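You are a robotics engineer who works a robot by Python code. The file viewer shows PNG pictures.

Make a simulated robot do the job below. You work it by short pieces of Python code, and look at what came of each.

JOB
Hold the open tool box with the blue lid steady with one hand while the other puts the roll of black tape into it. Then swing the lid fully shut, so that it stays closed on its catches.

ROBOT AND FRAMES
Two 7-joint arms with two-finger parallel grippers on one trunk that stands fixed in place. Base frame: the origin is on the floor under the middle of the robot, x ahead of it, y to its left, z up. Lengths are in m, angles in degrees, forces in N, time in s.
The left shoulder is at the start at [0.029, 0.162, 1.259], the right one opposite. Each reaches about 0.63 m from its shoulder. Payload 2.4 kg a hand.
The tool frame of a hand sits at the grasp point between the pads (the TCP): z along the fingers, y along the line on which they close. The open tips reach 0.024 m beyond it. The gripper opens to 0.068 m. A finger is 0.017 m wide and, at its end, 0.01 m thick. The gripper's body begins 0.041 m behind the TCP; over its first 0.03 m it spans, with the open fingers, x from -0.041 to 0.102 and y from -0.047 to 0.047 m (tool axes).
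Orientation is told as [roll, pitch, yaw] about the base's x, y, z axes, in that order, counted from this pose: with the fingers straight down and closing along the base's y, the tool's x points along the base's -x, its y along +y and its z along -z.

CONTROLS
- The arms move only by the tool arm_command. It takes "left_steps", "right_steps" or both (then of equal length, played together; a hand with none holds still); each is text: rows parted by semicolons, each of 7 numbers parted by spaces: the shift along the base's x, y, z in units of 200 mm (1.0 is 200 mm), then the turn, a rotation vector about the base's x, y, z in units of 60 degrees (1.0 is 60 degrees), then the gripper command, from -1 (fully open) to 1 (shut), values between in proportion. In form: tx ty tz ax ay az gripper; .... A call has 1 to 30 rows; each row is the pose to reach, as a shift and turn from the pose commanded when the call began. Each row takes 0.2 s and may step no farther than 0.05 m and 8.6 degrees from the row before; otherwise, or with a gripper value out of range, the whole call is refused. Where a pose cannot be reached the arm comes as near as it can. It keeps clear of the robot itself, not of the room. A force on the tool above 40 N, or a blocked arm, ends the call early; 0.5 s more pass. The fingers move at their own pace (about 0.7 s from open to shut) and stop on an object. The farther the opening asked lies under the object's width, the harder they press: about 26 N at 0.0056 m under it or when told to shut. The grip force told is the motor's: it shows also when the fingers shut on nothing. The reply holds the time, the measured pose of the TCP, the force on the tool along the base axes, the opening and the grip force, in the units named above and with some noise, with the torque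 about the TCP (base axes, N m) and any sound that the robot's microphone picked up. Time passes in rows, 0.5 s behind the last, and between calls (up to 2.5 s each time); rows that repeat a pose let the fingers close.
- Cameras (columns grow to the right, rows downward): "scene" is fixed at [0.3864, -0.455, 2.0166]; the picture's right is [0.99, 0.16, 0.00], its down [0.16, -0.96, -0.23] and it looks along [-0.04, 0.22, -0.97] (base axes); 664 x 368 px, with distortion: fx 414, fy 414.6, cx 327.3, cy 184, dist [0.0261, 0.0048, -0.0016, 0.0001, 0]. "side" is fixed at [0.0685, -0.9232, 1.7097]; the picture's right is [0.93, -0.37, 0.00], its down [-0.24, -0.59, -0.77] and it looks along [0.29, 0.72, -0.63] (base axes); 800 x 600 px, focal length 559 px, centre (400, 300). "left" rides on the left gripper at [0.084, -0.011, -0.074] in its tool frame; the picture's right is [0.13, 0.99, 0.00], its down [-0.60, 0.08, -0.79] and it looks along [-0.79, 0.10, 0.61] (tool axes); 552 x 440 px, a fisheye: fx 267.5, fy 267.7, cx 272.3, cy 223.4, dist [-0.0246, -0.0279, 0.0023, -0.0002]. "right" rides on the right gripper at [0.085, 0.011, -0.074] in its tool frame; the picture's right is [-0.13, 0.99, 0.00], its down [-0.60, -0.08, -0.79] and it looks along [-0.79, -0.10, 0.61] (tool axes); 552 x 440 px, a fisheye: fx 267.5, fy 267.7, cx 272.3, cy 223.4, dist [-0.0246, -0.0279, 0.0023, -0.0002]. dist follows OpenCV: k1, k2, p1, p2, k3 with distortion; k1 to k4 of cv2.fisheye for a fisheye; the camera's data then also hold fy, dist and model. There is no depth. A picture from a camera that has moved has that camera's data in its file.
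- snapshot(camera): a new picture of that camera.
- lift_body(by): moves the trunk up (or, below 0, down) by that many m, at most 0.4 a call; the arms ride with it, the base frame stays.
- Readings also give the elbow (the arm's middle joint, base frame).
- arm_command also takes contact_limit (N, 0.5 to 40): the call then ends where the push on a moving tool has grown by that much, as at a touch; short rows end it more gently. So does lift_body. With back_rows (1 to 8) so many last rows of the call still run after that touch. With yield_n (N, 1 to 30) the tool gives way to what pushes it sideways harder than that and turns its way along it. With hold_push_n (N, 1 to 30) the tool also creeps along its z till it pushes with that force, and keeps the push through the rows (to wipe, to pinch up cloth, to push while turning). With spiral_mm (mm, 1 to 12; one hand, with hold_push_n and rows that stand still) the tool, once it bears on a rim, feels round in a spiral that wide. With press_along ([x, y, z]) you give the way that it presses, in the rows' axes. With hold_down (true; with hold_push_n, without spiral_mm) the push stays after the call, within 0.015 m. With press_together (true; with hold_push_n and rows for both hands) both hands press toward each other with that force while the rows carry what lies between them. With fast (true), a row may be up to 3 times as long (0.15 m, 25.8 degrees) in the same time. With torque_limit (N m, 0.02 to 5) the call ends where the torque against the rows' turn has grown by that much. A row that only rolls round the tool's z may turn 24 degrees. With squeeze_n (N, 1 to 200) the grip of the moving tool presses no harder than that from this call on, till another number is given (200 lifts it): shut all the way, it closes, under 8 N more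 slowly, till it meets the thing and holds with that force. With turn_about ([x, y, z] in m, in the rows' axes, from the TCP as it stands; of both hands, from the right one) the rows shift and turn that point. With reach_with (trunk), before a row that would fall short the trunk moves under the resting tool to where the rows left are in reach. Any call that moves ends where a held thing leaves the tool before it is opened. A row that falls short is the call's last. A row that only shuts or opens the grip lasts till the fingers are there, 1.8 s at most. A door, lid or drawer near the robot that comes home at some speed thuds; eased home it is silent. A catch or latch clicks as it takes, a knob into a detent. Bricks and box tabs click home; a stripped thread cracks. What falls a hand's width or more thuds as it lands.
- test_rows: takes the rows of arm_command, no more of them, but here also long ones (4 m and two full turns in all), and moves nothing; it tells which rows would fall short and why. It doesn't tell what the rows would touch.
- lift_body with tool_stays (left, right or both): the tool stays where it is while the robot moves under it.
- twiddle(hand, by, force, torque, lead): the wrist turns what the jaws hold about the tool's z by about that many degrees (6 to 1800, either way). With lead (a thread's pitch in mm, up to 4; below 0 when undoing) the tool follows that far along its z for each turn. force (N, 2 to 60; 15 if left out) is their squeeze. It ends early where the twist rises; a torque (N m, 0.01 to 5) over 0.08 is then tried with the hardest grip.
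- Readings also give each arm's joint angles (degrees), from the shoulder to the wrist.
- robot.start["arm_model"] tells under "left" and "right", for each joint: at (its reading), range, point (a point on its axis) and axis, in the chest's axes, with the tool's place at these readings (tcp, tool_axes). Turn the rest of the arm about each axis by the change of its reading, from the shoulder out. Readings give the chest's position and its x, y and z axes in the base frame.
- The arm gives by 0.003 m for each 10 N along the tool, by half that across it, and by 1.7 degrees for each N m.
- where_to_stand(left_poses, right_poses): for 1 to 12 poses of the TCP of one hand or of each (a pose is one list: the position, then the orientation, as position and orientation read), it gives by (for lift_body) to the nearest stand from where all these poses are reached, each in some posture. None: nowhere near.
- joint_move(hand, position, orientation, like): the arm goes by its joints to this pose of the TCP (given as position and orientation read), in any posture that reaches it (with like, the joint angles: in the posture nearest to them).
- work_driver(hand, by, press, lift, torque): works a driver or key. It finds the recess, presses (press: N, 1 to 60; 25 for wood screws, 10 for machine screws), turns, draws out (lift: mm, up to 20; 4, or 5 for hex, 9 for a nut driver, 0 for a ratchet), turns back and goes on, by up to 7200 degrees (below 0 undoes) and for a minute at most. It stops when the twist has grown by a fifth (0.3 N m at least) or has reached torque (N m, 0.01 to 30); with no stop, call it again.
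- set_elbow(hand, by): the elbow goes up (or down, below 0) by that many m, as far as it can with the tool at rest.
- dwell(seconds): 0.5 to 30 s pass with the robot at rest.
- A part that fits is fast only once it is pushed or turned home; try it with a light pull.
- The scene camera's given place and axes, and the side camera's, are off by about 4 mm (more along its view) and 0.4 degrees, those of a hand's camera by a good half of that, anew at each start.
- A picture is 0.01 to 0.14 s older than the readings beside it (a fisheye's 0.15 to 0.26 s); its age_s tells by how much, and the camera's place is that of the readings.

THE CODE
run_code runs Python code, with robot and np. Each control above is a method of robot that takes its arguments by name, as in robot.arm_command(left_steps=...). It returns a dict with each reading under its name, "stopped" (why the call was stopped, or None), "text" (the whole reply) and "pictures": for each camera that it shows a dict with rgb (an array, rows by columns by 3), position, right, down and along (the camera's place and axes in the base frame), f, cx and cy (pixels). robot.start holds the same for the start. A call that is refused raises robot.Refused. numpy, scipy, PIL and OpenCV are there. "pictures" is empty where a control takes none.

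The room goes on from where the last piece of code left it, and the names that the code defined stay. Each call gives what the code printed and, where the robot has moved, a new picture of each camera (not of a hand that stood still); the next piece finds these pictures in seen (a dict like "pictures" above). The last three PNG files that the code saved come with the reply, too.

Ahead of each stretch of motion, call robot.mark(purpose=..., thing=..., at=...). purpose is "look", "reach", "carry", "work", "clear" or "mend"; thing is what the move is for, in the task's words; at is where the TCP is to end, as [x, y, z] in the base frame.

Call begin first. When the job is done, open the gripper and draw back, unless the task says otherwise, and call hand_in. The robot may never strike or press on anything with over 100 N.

Request:
begin()

```text
The code runs in /workdir/runs/start0.
time_s: 0.0
left_position: [0.2756, -0.0304, 1.3958]
left_orientation: [0.1, 0.0, 0.0]
left_force: [0.0, 0.3, 0.4]
left_ft_torque: [-0.01, 0.01, -0.03]
left_opening: 0.068
left_grasp_force: 0.1
left_joint angles: [146.1, 0.4, -95.1, 55.1, 139.6, -115.0, 63.8]
left_elbow: [0.1732, 0.1364, 1.4567]
right_position: [0.2158, -0.3109, 1.3769]
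right_orientation: [0.1, 0.1, 0.1]
right_force: [0.2, -0.2, 0.5]
right_ft_torque: [-0.02, 0.04, -0.05]
right_opening: 0.0682
right_grasp_force: 0.0
right_joint angles: [13.3, 133.8, 18.0, 87.7, 137.1, -115.3, 11.7]
right_elbow: [0.0216, -0.3311, 1.436]
trunk travel left (down, up): [-0.473, 0.377]
chest position: [0.0133, -0.0033, 1.2602]
chest axes: [[0.9992, -0.0001, -0.0404], [0.0002, 1.0, 0.0021], [0.0404, -0.0021, 0.9992]]
at 0 s; pictures: scene, right, left, side
```

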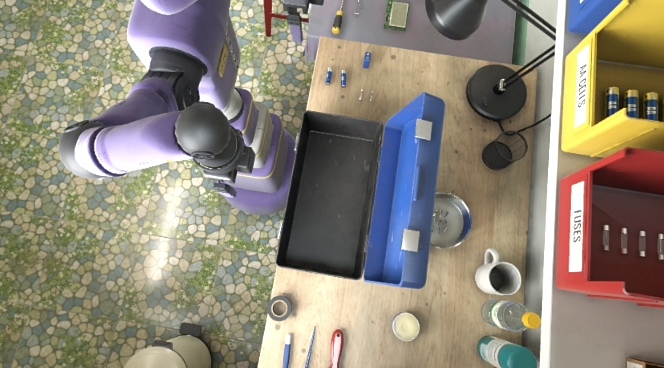

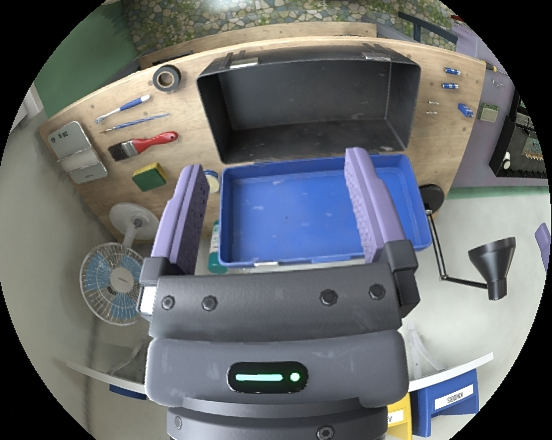

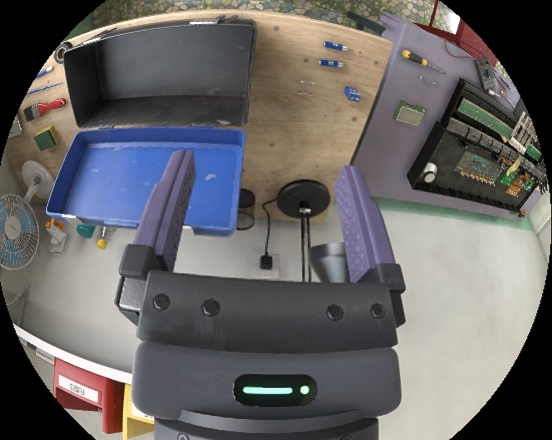

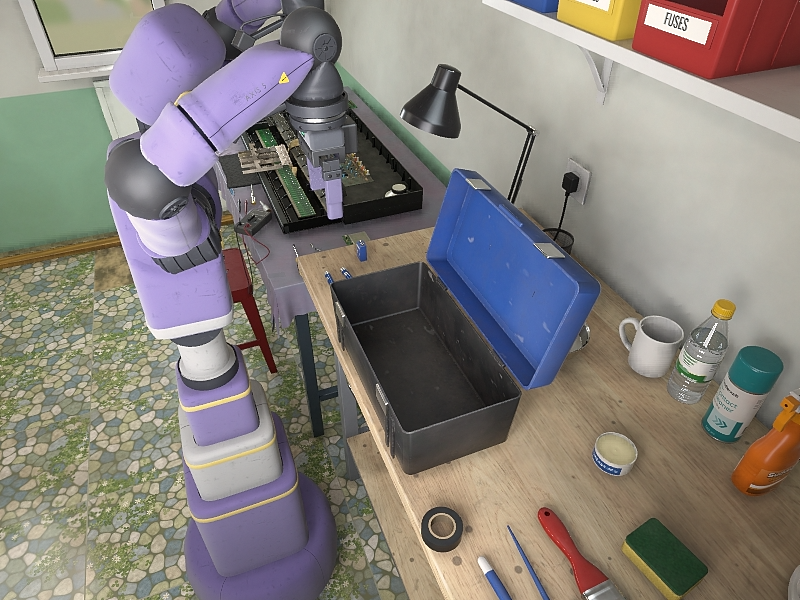

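```python
import numpy as np, cv2, json
from PIL import Image
S=robot.start
print(S.keys())
for k,p in S['pictures'].items():
    print(k,{kk:(vv if kk!='rgb' else vv.shape) for kk,vv in p.items()})
    Image.fromarray(p['rgb']).save(f'start_{k}.png')
print(S['arm_model'])
def crop(p,box,s,name):
    im=Image.fromarray(p['rgb']).crop(box); im=im.resize((im.width*s,im.height*s),Image.LANCZOS); im.save(name); 
crop(S['pictures']['side'],(300,150,640,570),3,'a.png')
crop(S['pictures']['scene'],(250,70,490,340),4,'b.png')
crop(S['pictures']['right'],(130,20,460,290),4,'c.png')
```

```text
dict_keys(['stopped', 'text', 'time_s', 'left_position', 'left_orientation', 'left_force', 'left_ft_torque', 'left_opening', 'left_grasp_force', 'left_joint angles', 'left_elbow', 'right_position', 'right_orientation', 'right_force', 'right_ft_torque', 'right_opening', 'right_grasp_force', 'right_joint angles', 'right_elbow', 'trunk travel left (down, up)', 'chest position', 'chest axes', 'pictures', 'arm_model'])
scene {'position': array([ 0.3864, -0.455 ,  2.0166]), 'right': array([0.9868, 0.1617, 0.    ]), 'down': array([ 0.1575, -0.9612, -0.2263]), 'along': array([-0.0366,  0.2234, -0.974 ]), 'f': 414.0, 'cx': 327.3, 'cy': 184.0, 'fy': 414.6, 'dist': array([ 0.0261,  0.0048, -0.0016,  0.0001,  0.    ]), 'model': 'radial', 'age_s': 0.075, 'rgb': (368, 664, 3)}
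right {'position': array([ 0.1308, -0.3002,  1.4512]), 'right': array([ 1.280e-01,  9.917e-01, -4.000e-04]), 'down': array([ 0.606 , -0.0779,  0.7916]), 'along': array([ 0.7851, -0.1015, -0.611 ]), 'f': 267.5, 'cx': 272.3, 'cy': 223.4, 'fy': 267.7, 'dist': array([-0.0246, -0.0279,  0.0023, -0.0002]), 'model': 'fisheye', 'age_s': 0.185, 'rgb': (440, 552, 3)}
left {'position': array([ 0.1931, -0.0402,  1.4698]), 'right': array([-1.303e-01,  9.915e-01,  8.000e-04]), 'down': array([0.6053, 0.0788, 0.792 ]), 'along': array([ 0.7852,  0.1037, -0.6105]), 'f': 267.5, 'cx': 272.3, 'cy': 223.4, 'fy': 267.7, 'dist': array([-0.0246, -0.0279,  0.0023, -0.0002]), 'model': 'fisheye', 'age_s': 0.208, 'rgb': (440, 552, 3)}
side {'position': array([ 0.0685, -0.9232,  1.7097]), 'right': array([ 0.9271, -0.3747,  0.    ]), 'down': array([-0.2374, -0.5874, -0.7737]), 'along': array([ 0.2899,  0.7174, -0.6335]), 'f': 559.1, 'cx': 400.0, 'cy': 300.0, 'age_s': 0.074, 'rgb': (600, 800, 3)}
{'left': {'at': [146.15, 0.41, -95.14, 55.14, 139.57, -114.99, 63.81], 'range': [[-66.0, 170.0], [-23.0, 147.0], [-147.0, 147.0], [2.0, 144.0], [-164.0, 164.0], [-115.0, 115.0], [-172.0, 172.0]], 'point': [[0.0162, 0.1037, 0.0], [0.0162, 0.1649, -0.0001], [0.056, 0.1655, 0.0596], [0.1509, 0.1409, 0.1978], [0.1886, 0.0986, 0.2475], [0.2458, -0.0233, 0.3138], [0.2482, -0.0235, 0.2589]], 'axis': [[-0.0001, -1.0, 0.0021], [-0.8322, 0.0012, 0.5545], [-0.5545, -0.0088, -0.8321], [0.8285, 0.0883, -0.553], [-0.3813, 0.8122, -0.4415], [-0.8966, -0.4412, -0.0373], [-0.0429, 0.0028, 0.9991]], 'slides': [False, False, False, False, False, False, False], 'tcp': [0.2529, -0.0238, 0.148], 'tool_axes': [[-0.9991, 0.0002, -0.0429], [0.0004, 1.0, -0.0028], [0.0429, -0.0028, -0.9991]]}, 'right': {'at': [13.32, 133.82, 17.99, 87.74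, 137.09, -115.35, 11.72], 'range': [[-66.0, 170.0], [-23.0, 147.0], [-147.0, 147.0], [2.0, 144.0], [-164.0, 164.0], [-115.0, 115.0], [-172.0, 172.0]], 'point': [[0.0162, -0.0985, 0.0004], [0.0161, -0.1596, 0.0005], [0.0046, -0.2113, 0.049], [0.0004, -0.3262, 0.1734], [0.0564, -0.3322, 0.2235], [0.1864, -0.3042, 0.2932], [0.1887, -0.3044, 0.2383]], 'axis': [[-0.0001, -1.0, 0.0021], [-0.9724, -0.0004, -0.2333], [-0.1616, -0.7201, 0.6748], [-0.4604, 0.6598, 0.5939], [0.8658, 0.1861, 0.4645], [0.2038, -0.9789, 0.0123], [0.0424, -0.0037, -0.9991]], 'slides': [False, False, False, False, False, False, False], 'tcp': [0.1934, -0.3048, 0.1274], 'tool_axes': [[-0.9991, -0.0011, -0.0424], [-0.001, 1.0, -0.0038], [0.0424, -0.0037, -0.9991]]}}
at 0 s; pictures: a.png, b.png, c.png
```

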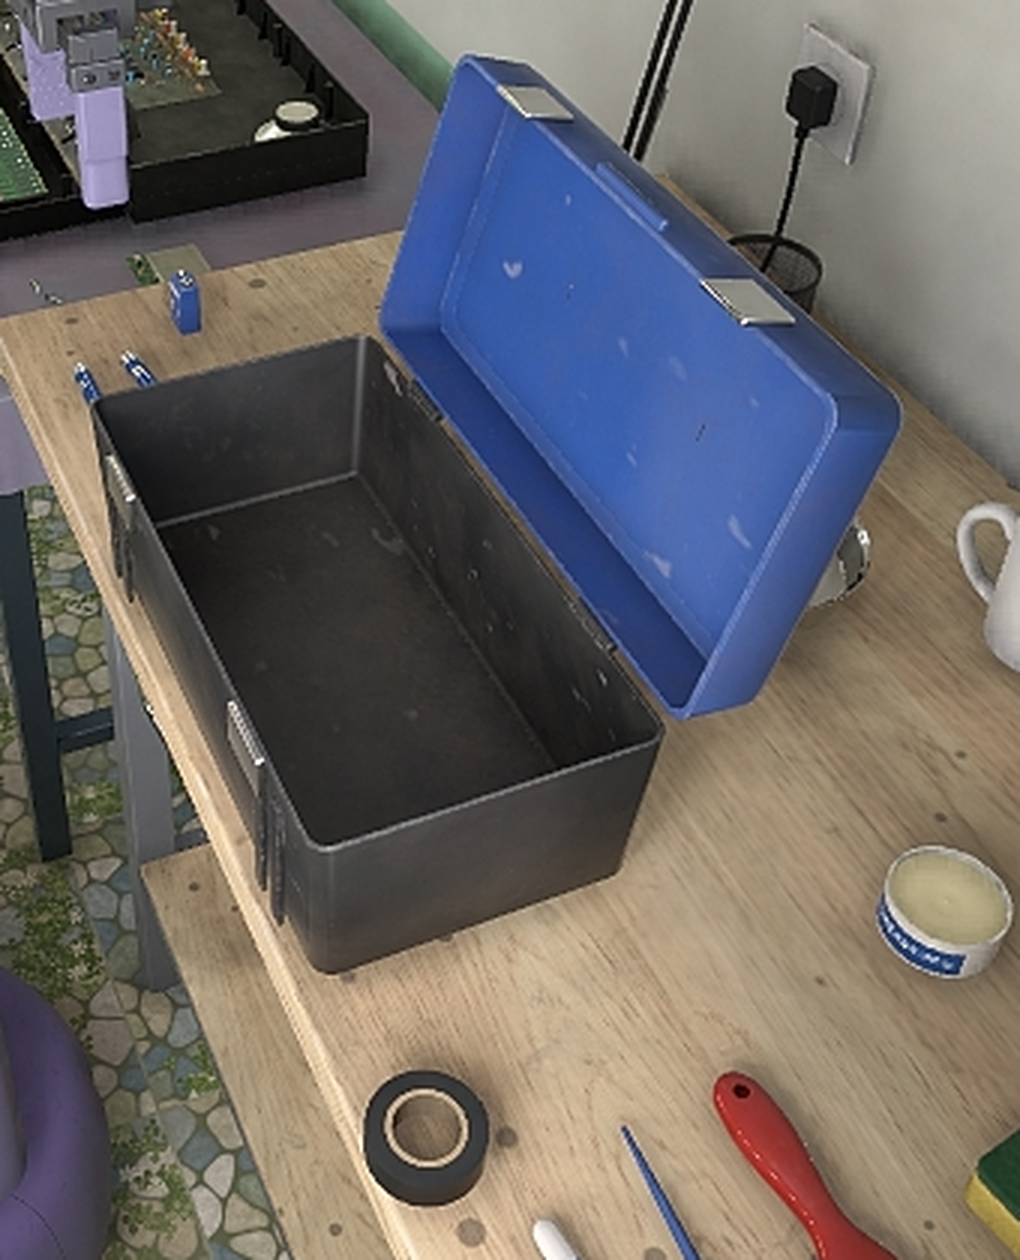

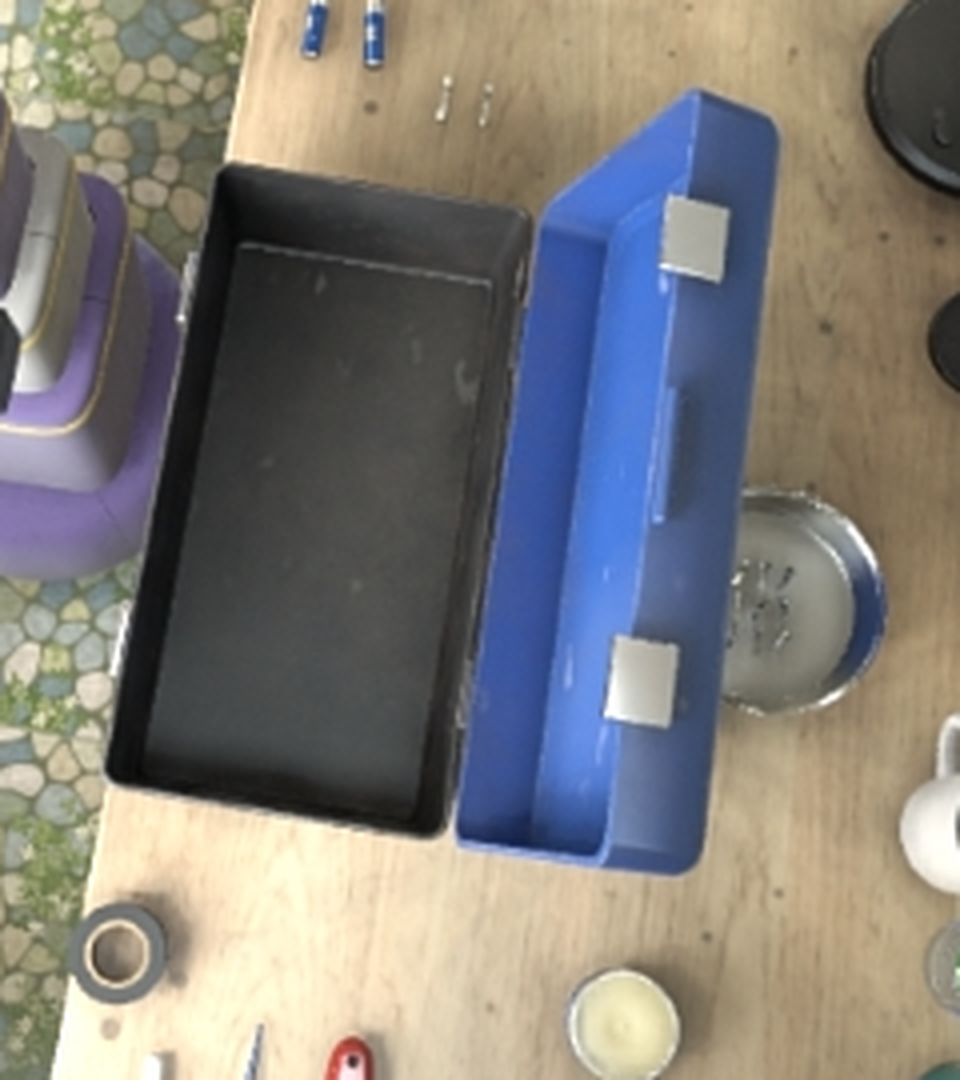

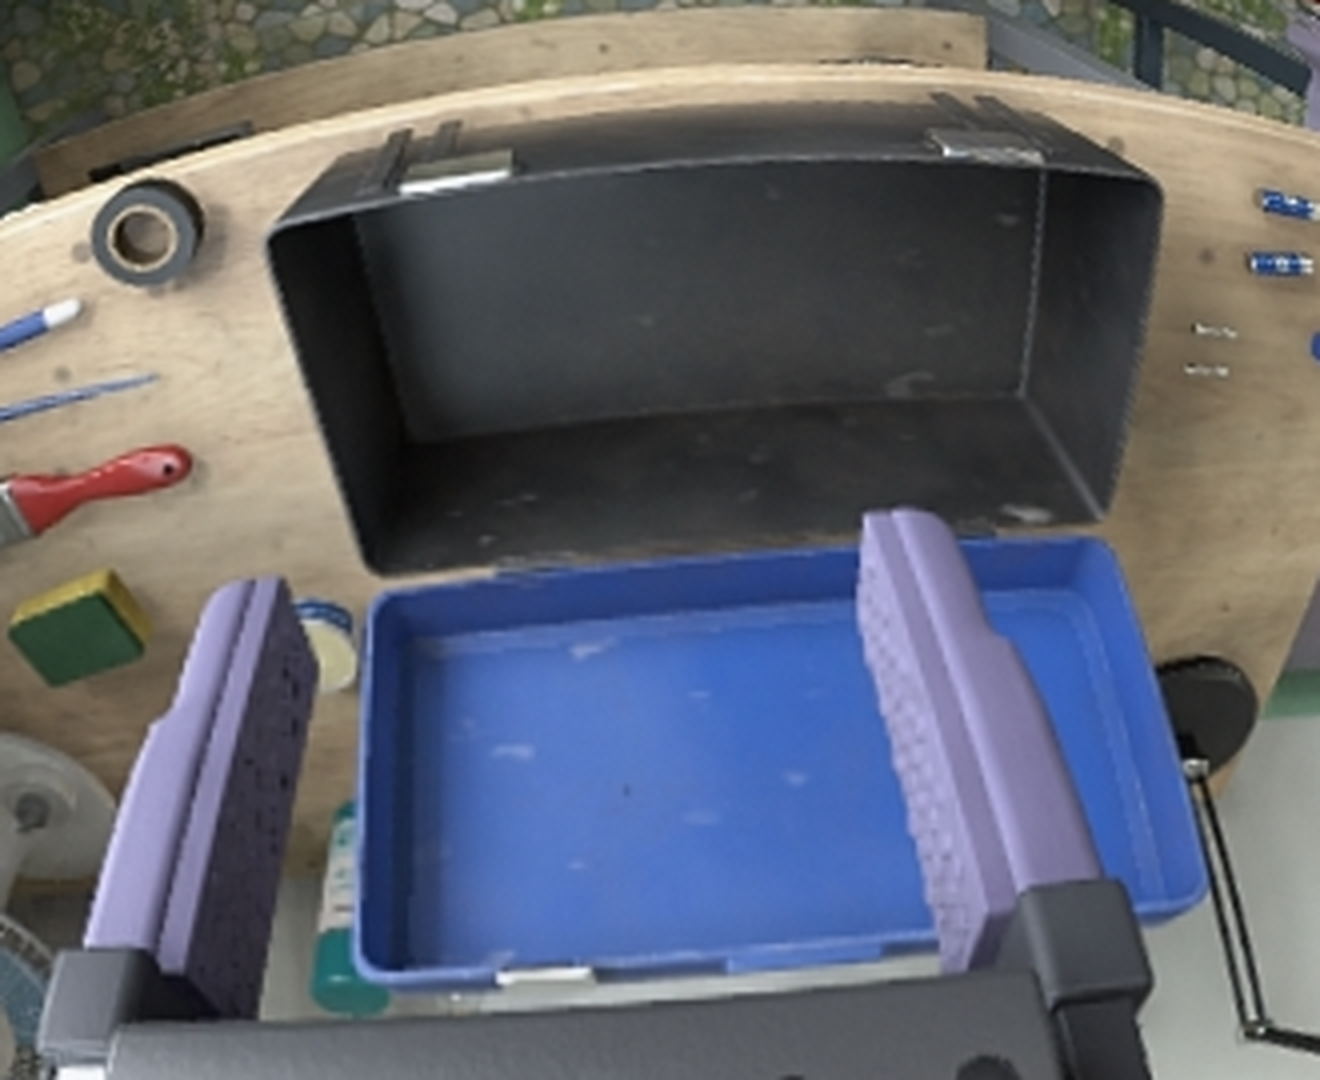

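```python
from scipy.spatial.transform import Rotation as Rot
from scipy.optimize import least_squares
def Kof(p): return np.array([[p['f'],0,p['cx']],[0,p.get('fy',p['f']),p['cy']],[0,0,1.]])
def ray(p,uv):
    K=Kof(p); pt=np.array(uv,float).reshape(1,1,2)
    if p.get('model')=='fisheye': n=cv2.fisheye.undistortPoints(pt,K,np.array(p['dist'],float).reshape(4,1)).ravel()
    elif 'dist' in p and p['dist'] is not None: n=cv2.undistortPoints(pt,K,np.array(p['dist'],float)).ravel()
    else: n=np.array([(uv[0]-p['cx'])/p['f'],(uv[1]-p['cy'])/p['f']])
    d=n[0]*np.array(p['right'])+n[1]*np.array(p['down'])+np.array(p['along'])
    return np.array(p['position'],float),d/np.linalg.norm(d)
def proj(p,X):
    X=np.atleast_2d(np.array(X,float))-np.array(p['position'])
    C=np.stack([X@np.array(p['right']),X@np.array(p['down']),X@np.array(p['along'])],1)
    K=Kof(p)
    if p.get('model')=='fisheye':
        r=np.hypot(C[:,0],C[:,1]); th=np.arctan2(r,C[:,2]); k=p['dist']
        td=th*(1+k[0]*th**2+k[1]*th**4+k[2]*th**6+k[3]*th**8)
        s=td/np.maximum(r,1e-9)
        return np.stack([K[0,0]*C[:,0]*s+K[0,2],K[1,1]*C[:,1]*s+K[1,2]],1)
    d=np.array(p['dist'],float) if 'dist' in p else np.zeros(5)
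    return cv2.projectPoints(C.reshape(-1,1,3),np.zeros(3),np.zeros(3),K,d)[0].reshape(-1,2)
def tri(obs):
    A=np.zeros((3,3));b=np.zeros(3)
    for p,uv in obs:
        o,d=ray(p,uv);M=np.eye(3)-np.outer(d,d);A+=M;b+=M@o
    X=np.linalg.solve(A,b)
    err=[float(np.round(np.linalg.norm(np.cross(X-ray(p,uv)[0],ray(p,uv)[1]))*1000,1)) for p,uv in obs]
    return X.round(4),err
def onz(p,uv,z):
    o,d=ray(p,uv);return (o+d*(z-o[2])/d[2]).round(4)
P=S['pictures']; sd,sc,rc,lc=P['side'],P['scene'],P['right'],P['left']
A=lambda u,v:(sd,(300+(u+.5)/3-.5,150+(v+.5)/3-.5))
B=lambda u,v:(sc,(250+(u+.5)/4-.5,70+(v+.5)/4-.5))
C=lambda u,v:(rc,(130+(u+.5)/4-.5,20+(v+.5)/4-.5))
pts={
'rim front right':[A(322,852),B(107,782),C(270,232)],
'rim back right':[A(663,738),B(443,836),C(372,576)],
'rim front left':[A(92,402),B(222,164),C(1162,182)],
'rim back left':[A(372,334),B(530,210),C(1108,520)],
'tape top':[A(426,1127),B(118,953),C(142,238)],
'latch R lid centre':[A(749,301),B(642,681),C(546,975)],
'latch L lid centre':[A(535,102),B(695,238)],
'floor back left':[A(356,474),B(491,285),C(1022,394)],
'brush hole':[A(740,1091),B(353,1061),C(169,468)],
'lid rim top right':[A(835,405),B(605,862),C(360,980)],
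'lid rim top left':[A(465,57),B(698,90),C(1206,900)],
'lid back top right':[A(902,405),B(697,873)],
'lid rim bottom right':[A(682,718),B(457,845),C(372,595)],
'lid rim bottom left':[A(381,328),B(543,215),C(1108,538)],
'knot':[A(470,1232),B(112,1028),C(84,252)],
'blue tip':[A(624,1127),B(261,1025),C(158,378)],
'catchR end':[A(259,764),B(114,676),C(402,188)],
'catchR end2':[A(232,704),B(126,604),C(512,172)],
'tab end R':[A(664,228),B(657,520),C(728,968)],
'tab end L':[A(599,166),B(672,388)],
}
for k,o in pts.items(): print(k,*tri(o))
crop(lc,(30,0,400,260),4,'d.png')
```

```text
rim front right [ 0.2674 -0.4432  1.0279] [5.9, 5.5, 0.8]
rim back right [ 0.4641 -0.4438  1.028 ] [4.9, 5.7, 3.0]
rim front left [ 0.2657 -0.0553  1.0307] [4.2, 6.3, 5.9]
rim back left [ 0.4649 -0.0531  1.0291] [8.5, 7.0, 6.3]
tape top [ 0.2819 -0.5454  0.929 ] [5.6, 6.3, 1.1]
latch R lid centre [ 0.5316 -0.3599  1.2316] [7.5, 4.7, 5.8]
latch L lid centre [ 0.5305 -0.1388  1.2406] [4.2, 4.2]
floor back left [ 0.452  -0.067   0.9177] [5.8, 6.3, 6.2]
brush hole [ 0.4374 -0.5854  0.9229] [6.2, 5.7, 1.7]
lid rim top right [ 0.5245 -0.4435  1.2304] [5.5, 3.7, 2.8]
lid rim top left [ 0.5258 -0.0545  1.2273] [6.3, 5.3, 5.2]
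lid back top right [ 0.5691 -0.4413  1.219 ] [3.5, 3.5]
lid rim bottom right [ 0.4719 -0.4453  1.0381] [6.5, 3.7, 4.4]
lid rim bottom left [ 0.4722 -0.0553  1.0342] [7.1, 5.0, 4.8]
knot [ 0.2847 -0.5921  0.9089] [5.2, 6.1, 1.1]
blue tip [ 0.378  -0.5749  0.9124] [6.2, 6.4, 0.7]
catchR end [ 0.2588 -0.3827  1.0319] [4.4, 4.7, 1.8]
catchR end2 [ 0.259  -0.3391  1.033 ] [5.2, 5.0, 1.1]
tab end R [ 0.5301 -0.2826  1.2327] [6.1, 5.3, 3.7]
tab end L [ 0.5287 -0.2168  1.2392] [4.7, 4.7]
at 0 s; pictures: d.png
```

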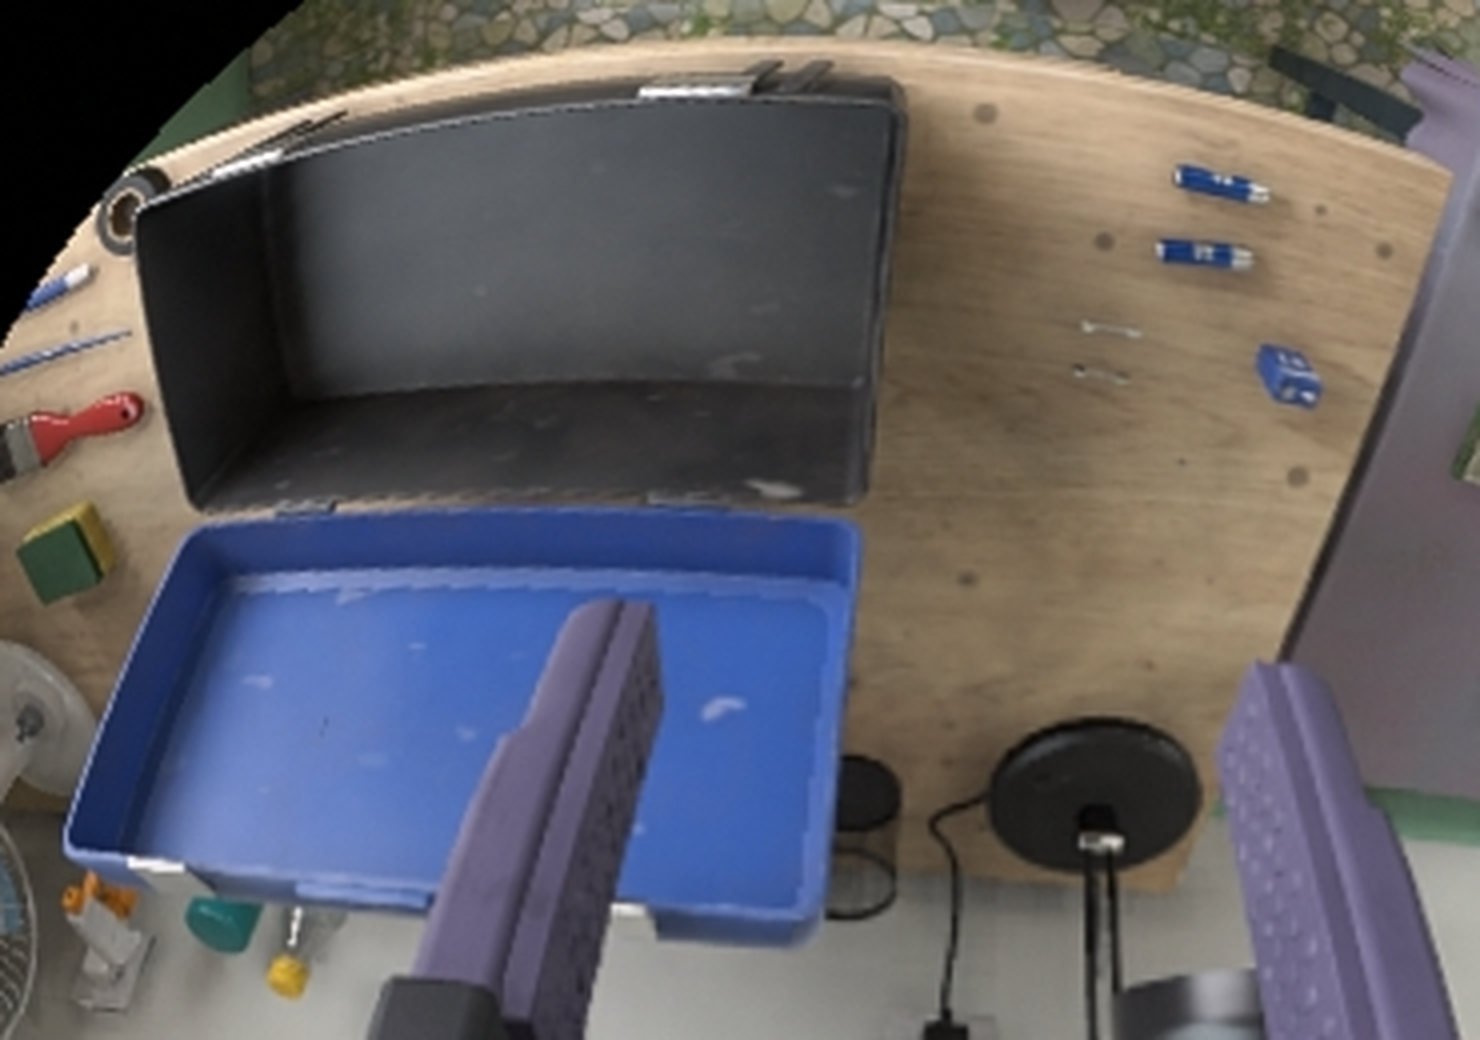

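```python
D=lambda u,v:(lc,(30+(u+.5)/4-.5,(v+.5)/4-.5))
pts['rim front right'].append(D(138,214)); pts['rim back right'].append(D(193,510)); pts['rim front left'].append(D(897,110)); pts['rim back left'].append(D(864,501))
pts['brush hole'].append(D(127,410)); pts['blue tip'].append(D(130,333)); pts['lid rim top right'].append(D(66,853)); pts['lid rim bottom right'].append(D(193,530)); pts['lid rim bottom left'].append(D(857,523))
pts['floor back left'].append(D(857,384)); pts['catchR end'].append(D(216,174)); pts['catchR end2'].append(D(282,156))
pts['knot2']=[B(371,106),C(1207,257),D(1104,242)]
pts['fuse1']=[B(444,99),C(1214,331),D(1111,329)]
pts['fuse2']=[B(486,105),C(1207,370),D(1101,375)]
pts['bat1end']=[B(311,55),C(1262,201),D(1176,177)]
pts['bat2end']=[B(373,66),C(1251,263),D(1159,250)]
pts['spot floor']=[B(266,462),D(598,168)][:0] or None
pts.pop('spot floor')
pts['lid spot dark']=[A(701,432),C(627,790),D(324,726)]
pts['lid spot1']=[A(739,531),C(513,751),D(258,682)]
pts['lid spot2']=[A(513,269),D(722,708)]
pts['wall spot']=[A(393,380),C(1026,514),D(775,489)]
pts['floor spot']=[A(410,715),B(355,586),C(646,321),D(481,291)]
pts['catchL a']=[A(131,497),B(182,322),C(942,148),D(641,92)]
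pts['catchL b']=[A(108,457),B(193,254),C(1040,160),D(748,92)]
names=['side','scene','right','left']
def adj(p,x):
    q=dict(p);R=Rot.from_rotvec(x[3:6]).as_matrix()
    q['position']=np.array(p['position'])+x[:3]
    for k in('right','down','along'): q[k]=R@np.array(p[k])
    return q
keys=list(pts); X0=np.array([tri(pts[k])[0] for k in keys])
def nm(p): return [n for n in names if P[n] is p][0]
def res(x):
    cams={n:adj(P[n],x[6*i:6*i+6]) for i,n in enumerate(names)}
    X=x[24:].reshape(-1,3); r=[]
    for i,n in enumerate(names):
        s=1 if i<2 else .55
        r+=list(x[6*i:6*i+3]/(.003*s))+list(x[6*i+3:6*i+6]/(np.radians(.3)*s))
    for k,Xk in zip(keys,X):
        for p,uv in pts[k]:
            w=1.2 if ('rim' in k or 'lid back' in k or 'tab' in k or 'latch' in k) else .5
            r+=list((proj(cams[nm(p)],Xk)[0]-uv)/w)
    return np.array(r)
sol=least_squares(res,np.r_[np.zeros(24),X0.ravel()],loss='soft_l1')
corr={n:sol.x[6*i:6*i+6] for i,n in enumerate(names)}
cams={n:adj(P[n],corr[n]) for n in names}
for n in names: print(n,(corr[n][:3]*1000).round(1),np.degrees(corr[n][3:]).round(2))
for k in keys: print(k,*tri([(cams[nm(p)],uv) for p,uv in pts[k]]))
crop(sd,(410,495,475,560),14,'a.png');crop(sc,(260,288,300,328),22,'b.png');crop(rc,(145,55,190,100),20,'c.png')
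```

```text
side [-0.   0.  -3.5] [-0.36  0.08  0.06]
scene [ 1.8  0.1 -0.5] [-0.52 -0.35  0.06]
right [ 0.4 -0.9  1.4] [ 0.07 -0.03 -0.07]
left [-1.   0.9 -0.3] [ 0.02  0.03 -0.03]
rim front right [ 0.2705 -0.4487  1.0193] [1.0, 0.7, 1.1, 0.6]
rim back right [ 0.4683 -0.4491  1.0215] [1.5, 2.5, 0.6, 1.3]
rim front left [ 0.2686 -0.0568  1.0208] [0.7, 1.2, 1.3, 1.3]
rim back left [ 0.4694 -0.0542  1.0192] [3.3, 1.3, 1.5, 1.3]
tape top [ 0.2854 -0.5519  0.9194] [0.3, 0.5, 0.3]
latch R lid centre [ 0.5357 -0.3633  1.2268] [1.5, 0.7, 1.9]
latch L lid centre [ 0.5349 -0.1394  1.2288] [0.0, 0.0]
floor back left [ 0.4573 -0.0679  0.9057] [0.2, 0.5, 0.8, 0.6]
brush hole [ 0.4421 -0.592   0.9133] [0.9, 0.7, 0.7, 1.7]
lid rim top right [ 0.5294 -0.4471  1.2252] [0.9, 1.1, 0.9, 1.4]
lid rim top left [ 0.5291 -0.0565  1.2218] [1.2, 0.7, 1.1]
lid back top right [ 0.5738 -0.4449  1.2105] [1.5, 1.5]
lid rim bottom right [ 0.4774 -0.4497  1.0292] [2.0, 1.4, 1.8, 1.0]
lid rim bottom left [ 0.4769 -0.0566  1.0252] [1.6, 1.6, 2.8, 0.6]
knot [ 0.2882 -0.5991  0.8996] [0.4, 0.2, 0.5]
blue tip [ 0.3827 -0.5815  0.9026] [0.3, 0.7, 0.5, 0.4]
catchR end [ 0.2622 -0.3871  1.0217] [0.7, 0.3, 0.3, 0.7]
catchR end2 [ 0.2627 -0.343   1.0225] [0.4, 1.3, 1.4, 1.4]
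tab end R [ 0.5341 -0.2855  1.2276] [1.3, 1.0, 1.0]
tab end L [ 0.533  -0.2184  1.2282] [0.3, 0.3]
knot2 [0.3536 0.0544 0.8974] [0.8, 0.7, 0.3]
fuse1 [0.4051 0.0675 0.9004] [0.5, 0.6, 0.2]
fuse2 [0.4355 0.068  0.9001] [0.4, 0.3, 0.2]
bat1end [0.3044 0.0824 0.9075] [0.4, 0.2, 0.4]
bat2end [0.3501 0.0828 0.9051] [0.3, 0.2, 0.2]
lid spot dark [ 0.551  -0.3278  1.1132] [0.5, 1.0, 0.7]
lid spot1 [ 0.5435 -0.3848  1.0878] [0.5, 0.7, 0.3]
lid spot2 [ 0.5462 -0.1137  1.0918] [0.0, 0.0]
wall spot [ 0.4692 -0.0997  1.0117] [0.4, 0.6, 0.3]
floor spot [ 0.3977 -0.293   0.9037] [0.5, 0.8, 0.9, 0.8]
catchL a [ 0.2619 -0.1635  1.0229] [1.6, 1.4, 1.4, 1.0]
catchL b [ 0.2623 -0.1188  1.0226] [1.2, 0.4, 1.2, 0.6]
at 0 s; pictures: a.png, b.png, c.png
```

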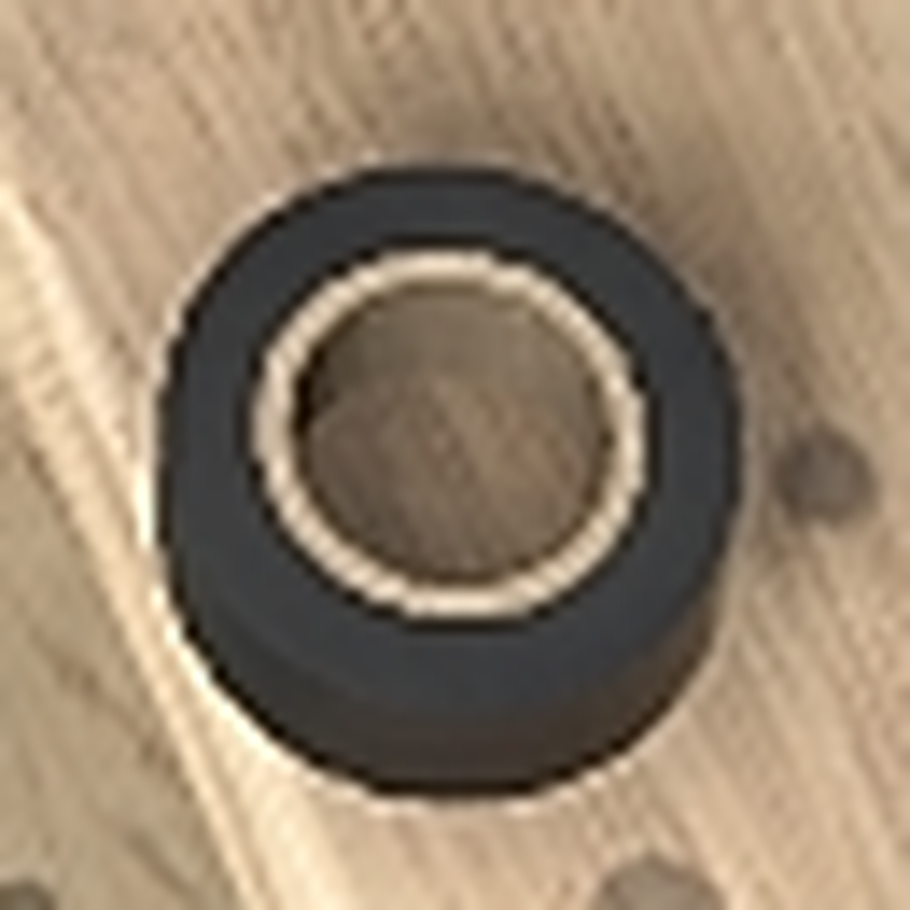

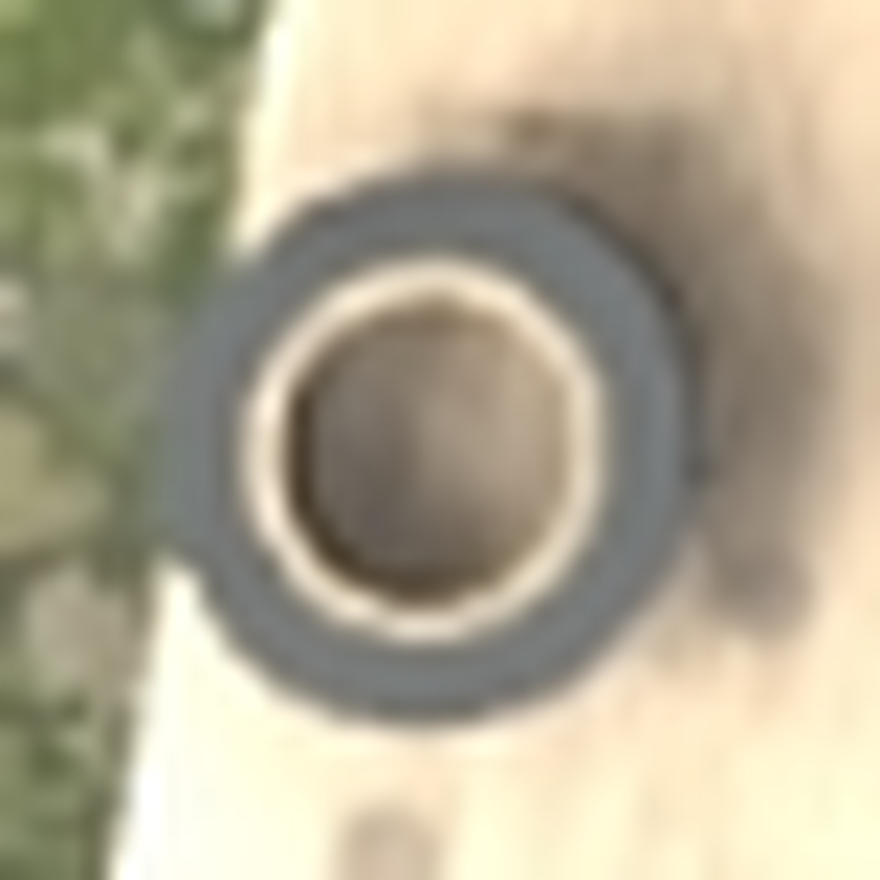

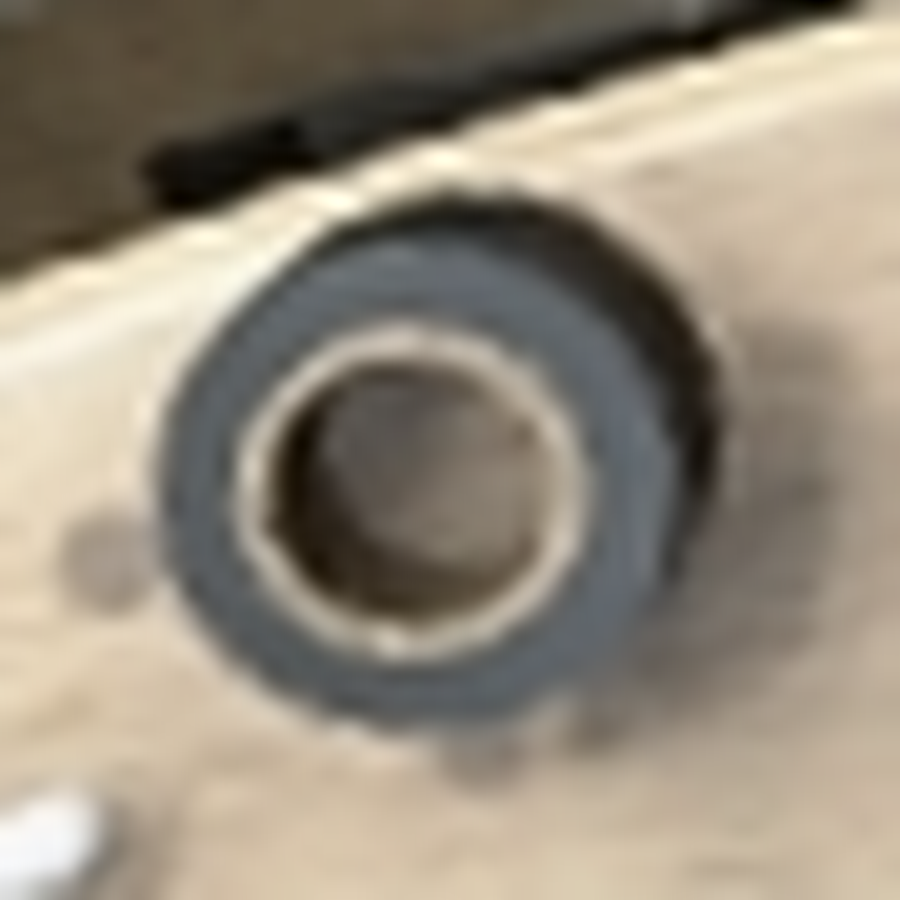

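```python
sd2,sc2,rc2,lc2=[cams[n] for n in names]
def cp(x0,y0,s): return lambda u,v:(x0+(u+.5)/s-.5,y0+(v+.5)/s-.5)
a=cp(410,495,14);b=cp(260,288,22);c=cp(145,55,20)
print(tri([(sd2,a(450,435)),(sc2,b(424,449)),(rc2,c(412,490))]))
z=.919
for p,f,q in [(sd2,a,[(157,435),(743,435)]),(sd2,a,[(255,430),(647,440)]),(sd2,a,[(292,430),(612,440)]),(sc2,b,[(430,168),(420,728)]),(sc2,b,[(150,450),(700,450)]),(sc2,b,[(283,450),(568,450)]),(rc2,c,[(158,490),(680,490)]),(rc2,c,[(268,490),(556,490)])]:
    X=[onz(p,f(*u),z) for u in q];print(X,np.linalg.norm(X[0]-X[1]))
# box walls
a=cp(300,150,3);b=cp(250,70,4);c=cp(130,20,4);d=cp(30,0,4)
z=1.02
print('left wall',[onz(lc2,d(*u),z) for u in[(893,200),(882,330),(870,450)]],[onz(rc2,c(*u),z) for u in[(1158,260),(1128,440)]],[onz(sd2,a(*u),z) for u in[(170,381),(300,350)]],[onz(sc2,b(*u),z) for u in[(300,172),(450,195)]])
print('right wall',[onz(rc2,c(*u),z) for u in[(287,320),(345,520)]],[onz(sd2,a(*u),z) for u in[(420,820),(580,767)]])
print('front wall',[onz(rc2,c(*u),z) for u in[(600,168),(850,157)]],[onz(lc2,d(*u),z) for u in[(450,116),(820,101)]],[onz(sd2,a(*u),z) for u in[(170,560),(290,800)]])
print('hinge',tri([(sd2,a(592,625)),(sc2,b(466,695)),(rc2,c(540,570)),(lc2,d(306,508))]),tri([(sd2,a(425,400)),(lc2,d(690,501))]))
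print('lamp shade top',tri([(sd2,(448,70)),(rc2,(497,297))]), 'shade rim centre',tri([(sd2,(430,123)),(rc2,(492,247))]))
print('lamp base',tri([(sc2,(497,92)),(lc2,(303,198))]))
print('mug',tri([(sc2,(505,279)),(sd2,(661,331))]),'bottle',tri([(sc2,(533,320)),(sd2,(725,305))]),'can',tri([(sc2,(520,360)),(sd2,(760,359))]))
print('shelf label',tri([(sc2,(577,241)),(sd2,(677,24))]))
print('table edge',onz(sc2,(262,350),.9),onz(sc2,(312,70),.9),onz(sd2,(430,580),.9))
print('white tip', onz(sd2,(480,557),.905))
```

```text
(array([ 0.285 , -0.5521,  0.9193]), [0.5, 0.8, 0.4])
[array([ 0.2565, -0.5409,  0.919 ]), array([ 0.3141, -0.5641,  0.919 ])] 0.06209669878504008
[array([ 0.2664, -0.5443,  0.919 ]), array([ 0.3044, -0.5608,  0.919 ])] 0.041427647772954684
[array([ 0.27  , -0.5457,  0.919 ]), array([ 0.301 , -0.5594,  0.919 ])] 0.033892329515688345
[array([ 0.2791, -0.521 ,  0.919 ]), array([ 0.2896, -0.5819,  0.919 ])] 0.06179854367216103
[array([ 0.2531, -0.557 ,  0.919 ]), array([ 0.3157, -0.5468,  0.919 ])] 0.06342554690343633
[array([ 0.2682, -0.5545,  0.919 ]), array([ 0.3007, -0.5492,  0.919 ])] 0.032929318243777865
[array([ 0.2759, -0.5815,  0.919 ]), array([ 0.2947, -0.5225,  0.919 ])] 0.06192285523132802
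[array([ 0.2802, -0.5687,  0.919 ]), array([ 0.2906, -0.5362,  0.919 ])] 0.03412345234585737
left wall [array([ 0.3113, -0.0553,  1.02  ]), array([ 0.3749, -0.0538,  1.02  ]), array([ 0.4384, -0.054 ,  1.02  ])] [array([ 0.3097, -0.0525,  1.02  ]), array([ 0.415 , -0.0519,  1.02  ])] [array([ 0.3239, -0.0544,  1.02  ]), array([ 0.4185, -0.0543,  1.02  ])] [array([ 0.3194, -0.0527,  1.02  ]), array([ 0.4164, -0.0524,  1.02  ])]
right wall [array([ 0.3149, -0.4515,  1.02  ]), array([ 0.4314, -0.4545,  1.02  ])] [array([ 0.3248, -0.45  ,  1.02  ]), array([ 0.4169, -0.4501,  1.02  ])]
front wall [array([ 0.2662, -0.3064,  1.02  ]), array([ 0.2669, -0.2035,  1.02  ])] [array([ 0.2629, -0.2518,  1.02  ]), array([ 0.2666, -0.0892,  1.02  ])] [array([ 0.2682, -0.221 ,  1.02  ]), array([ 0.2684, -0.4136,  1.02  ])]
hinge (array([ 0.4729, -0.3632,  1.0239]), [1.5, 1.8, 3.2, 0.3]) (array([ 0.4729, -0.1403,  1.0223]), [0.4, 0.4])
lamp shade top (array([0.5989, 0.1311, 1.3402]), [0.4, 0.4]) shade rim centre (array([0.5669, 0.1396, 1.2304]), [0.1, 0.1])
lamp base (array([0.7946, 0.1409, 0.8906]), [2.6, 2.6])
mug (array([ 0.8155, -0.3899,  0.9889]), [0.9, 0.9]) bottle (array([ 0.8266, -0.4715,  1.1136]), [0.4, 0.4]) can (array([ 0.8257, -0.5594,  1.0712]), [2.4, 2.4])
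shelf label (array([ 0.6641, -0.3647,  1.5312]), [5.1, 5.1])
table edge [ 0.2599 -0.66    0.9   ] [0.2529 0.1202 0.9   ] [ 0.2408 -0.6105  0.9   ]
white tip [ 0.3201 -0.6099  0.905 ]
at 0 s; pictures: none, as the robot has not moved
```

```python
R0=np.diag([-1.,1,-1])
def Rori(o): return Rot.from_euler('xyz',o,degrees=True).as_matrix()@R0
def oriR(R): return Rot.from_matrix(R@R0.T).as_euler('xyz',degrees=True)
def Ry(a): return Rot.from_euler('y',a,degrees=True).as_matrix()
def Rz(a): return Rot.from_euler('z',a,degrees=True).as_matrix()
AM=S['arm_model']
def fk(h,q,cpos=None,cax=None):
    m=AM[h]; cpos=np.array(S['chest position']) if cpos is None else np.array(cpos); Rc=np.array(S['chest axes'] if cax is None else cax).T
    R=np.eye(3);t=np.zeros(3);ps=[]
    for i in range(7):
        p=np.array(m['point'][i]);a=np.array(m['axis'][i]);a=a/np.linalg.norm(a)
        ps.append(cpos+Rc@(R@p+t))
        Ri=Rot.from_rotvec(a*np.radians(q[i]-m['at'][i])).as_matrix()
        t=R@(p-Ri@p)+t;R=R@Ri
    return cpos+Rc@(R@np.array(m['tcp'])+t),Rc@R@np.array(m['tool_axes']).T,ps
for h in('left','right'):
    p,R,ps=fk(h,S[h+'_joint angles']);print(p,oriR(R),np.round(ps,3))
for e in (2,10,20,30,45,60,90,120,144):
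    q=list(S['right_joint angles']);q[3]=e;ps=fk('right',q)[2];print(e,np.linalg.norm(ps[5]-ps[1]).round(3))
H=np.array([.473,0,1.023]);L=.207
def lidR(phi): return Ry(-(90+phi))@Rori([0,0,-90])
def un(al): a=np.radians(al);return np.array([-np.cos(a),0,np.sin(a)]),np.array([np.sin(a),0,np.cos(a)])
def pose(p,R): return [float(x) for x in np.r_[np.round(p,4),np.round(oriR(R),2)]]
Lp=[[.32,-.054,1.005,0,0,0]]
for o in ([0,0,0],[0,-10,-30],[0,-15,-30],[0,-20,-30],[0,-25,-30]):
    print(o,robot.where_to_stand(left_poses=Lp,right_poses=[[.285,-.552,.928]+o])['text'])
for y in(-.314,-.414):
  for al,phi,off in((105,-15,0),(80,10,0),(55,35,0),(30,10,.034),(4,-15,.034),(4,0,.034)):
    u,n=un(al);R=lidR(phi);p=H+L*u+[0,y,0]+off*R[:,1]
    print(y,al,pose(p,R),robot.where_to_stand(right_poses=[pose(p,R)])['text'])
crop(sd,(260,0,400,240),5,'a.png')
```

```text
[ 0.27195303 -0.02755904  1.39775359] [-0.09131235 -0.06842124 -0.06246579] [[ 0.03   0.1    1.26 ]
 [ 0.03   0.162  1.26 ]
 [ 0.072  0.162  1.318]
 [ 0.172  0.137  1.452]
 [ 0.212  0.095  1.5  ]
 [ 0.272 -0.027  1.564]
 [ 0.272 -0.027  1.509]]
[ 0.21185529 -0.30840137  1.37905219] [-0.03888127 -0.17542376  0.06385093] [[ 0.029 -0.102  1.26 ]
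 [ 0.029 -0.163  1.26 ]
 [ 0.02  -0.215  1.309]
 [ 0.021 -0.33   1.433]
 [ 0.079 -0.336  1.481]
 [ 0.211 -0.308  1.545]
 [ 0.212 -0.308  1.49 ]]
2 0.461
10 0.463
20 0.462
30 0.458
45 0.445
60 0.425
90 0.363
120 0.276
144 0.193
[0, 0, 0] by: None
[0, -10, -30] by: -0.2
[0, -15, -30] by: -0.2
[0, -20, -30] by: -0.2
[0, -25, -30] by: -0.2
-0.314 105 [0.5266, -0.314, 1.2229, 75.0, 0.0, -90.0] by: 0.0
-0.314 80 [0.4371, -0.314, 1.2269, 100.0, -0.0, -90.0] by: 0.0
-0.314 55 [0.3543, -0.314, 1.1926, 125.0, -0.0, -90.0] by: 0.0
-0.314 30 [0.2878, -0.314, 1.16, 100.0, -0.0, -90.0] by: 0.0
-0.314 4 [0.2753, -0.314, 1.0703, 75.0, 0.0, -90.0] by: 0.0
-0.314 4 [0.2665, -0.314, 1.0714, 90.0, 0.0, -90.0] by: 0.0
-0.414 105 [0.5266, -0.414, 1.2229, 75.0, 0.0, -90.0] by: 0.0
-0.414 80 [0.4371, -0.414, 1.2269, 100.0, -0.0, -90.0] by: 0.0
-0.414 55 [0.3543, -0.414, 1.1926, 125.0, -0.0, -90.0] by: 0.0
-0.414 30 [0.2878, -0.414, 1.16, 100.0, -0.0, -90.0] by: 0.0
-0.414 4 [0.2753, -0.414, 1.0703, 75.0, 0.0, -90.0] by: 0.0
-0.414 4 [0.2665, -0.414, 1.0714, 90.0, 0.0, -90.0] by: 0.0
at 0 s; pictures: scene, side, a.png
```

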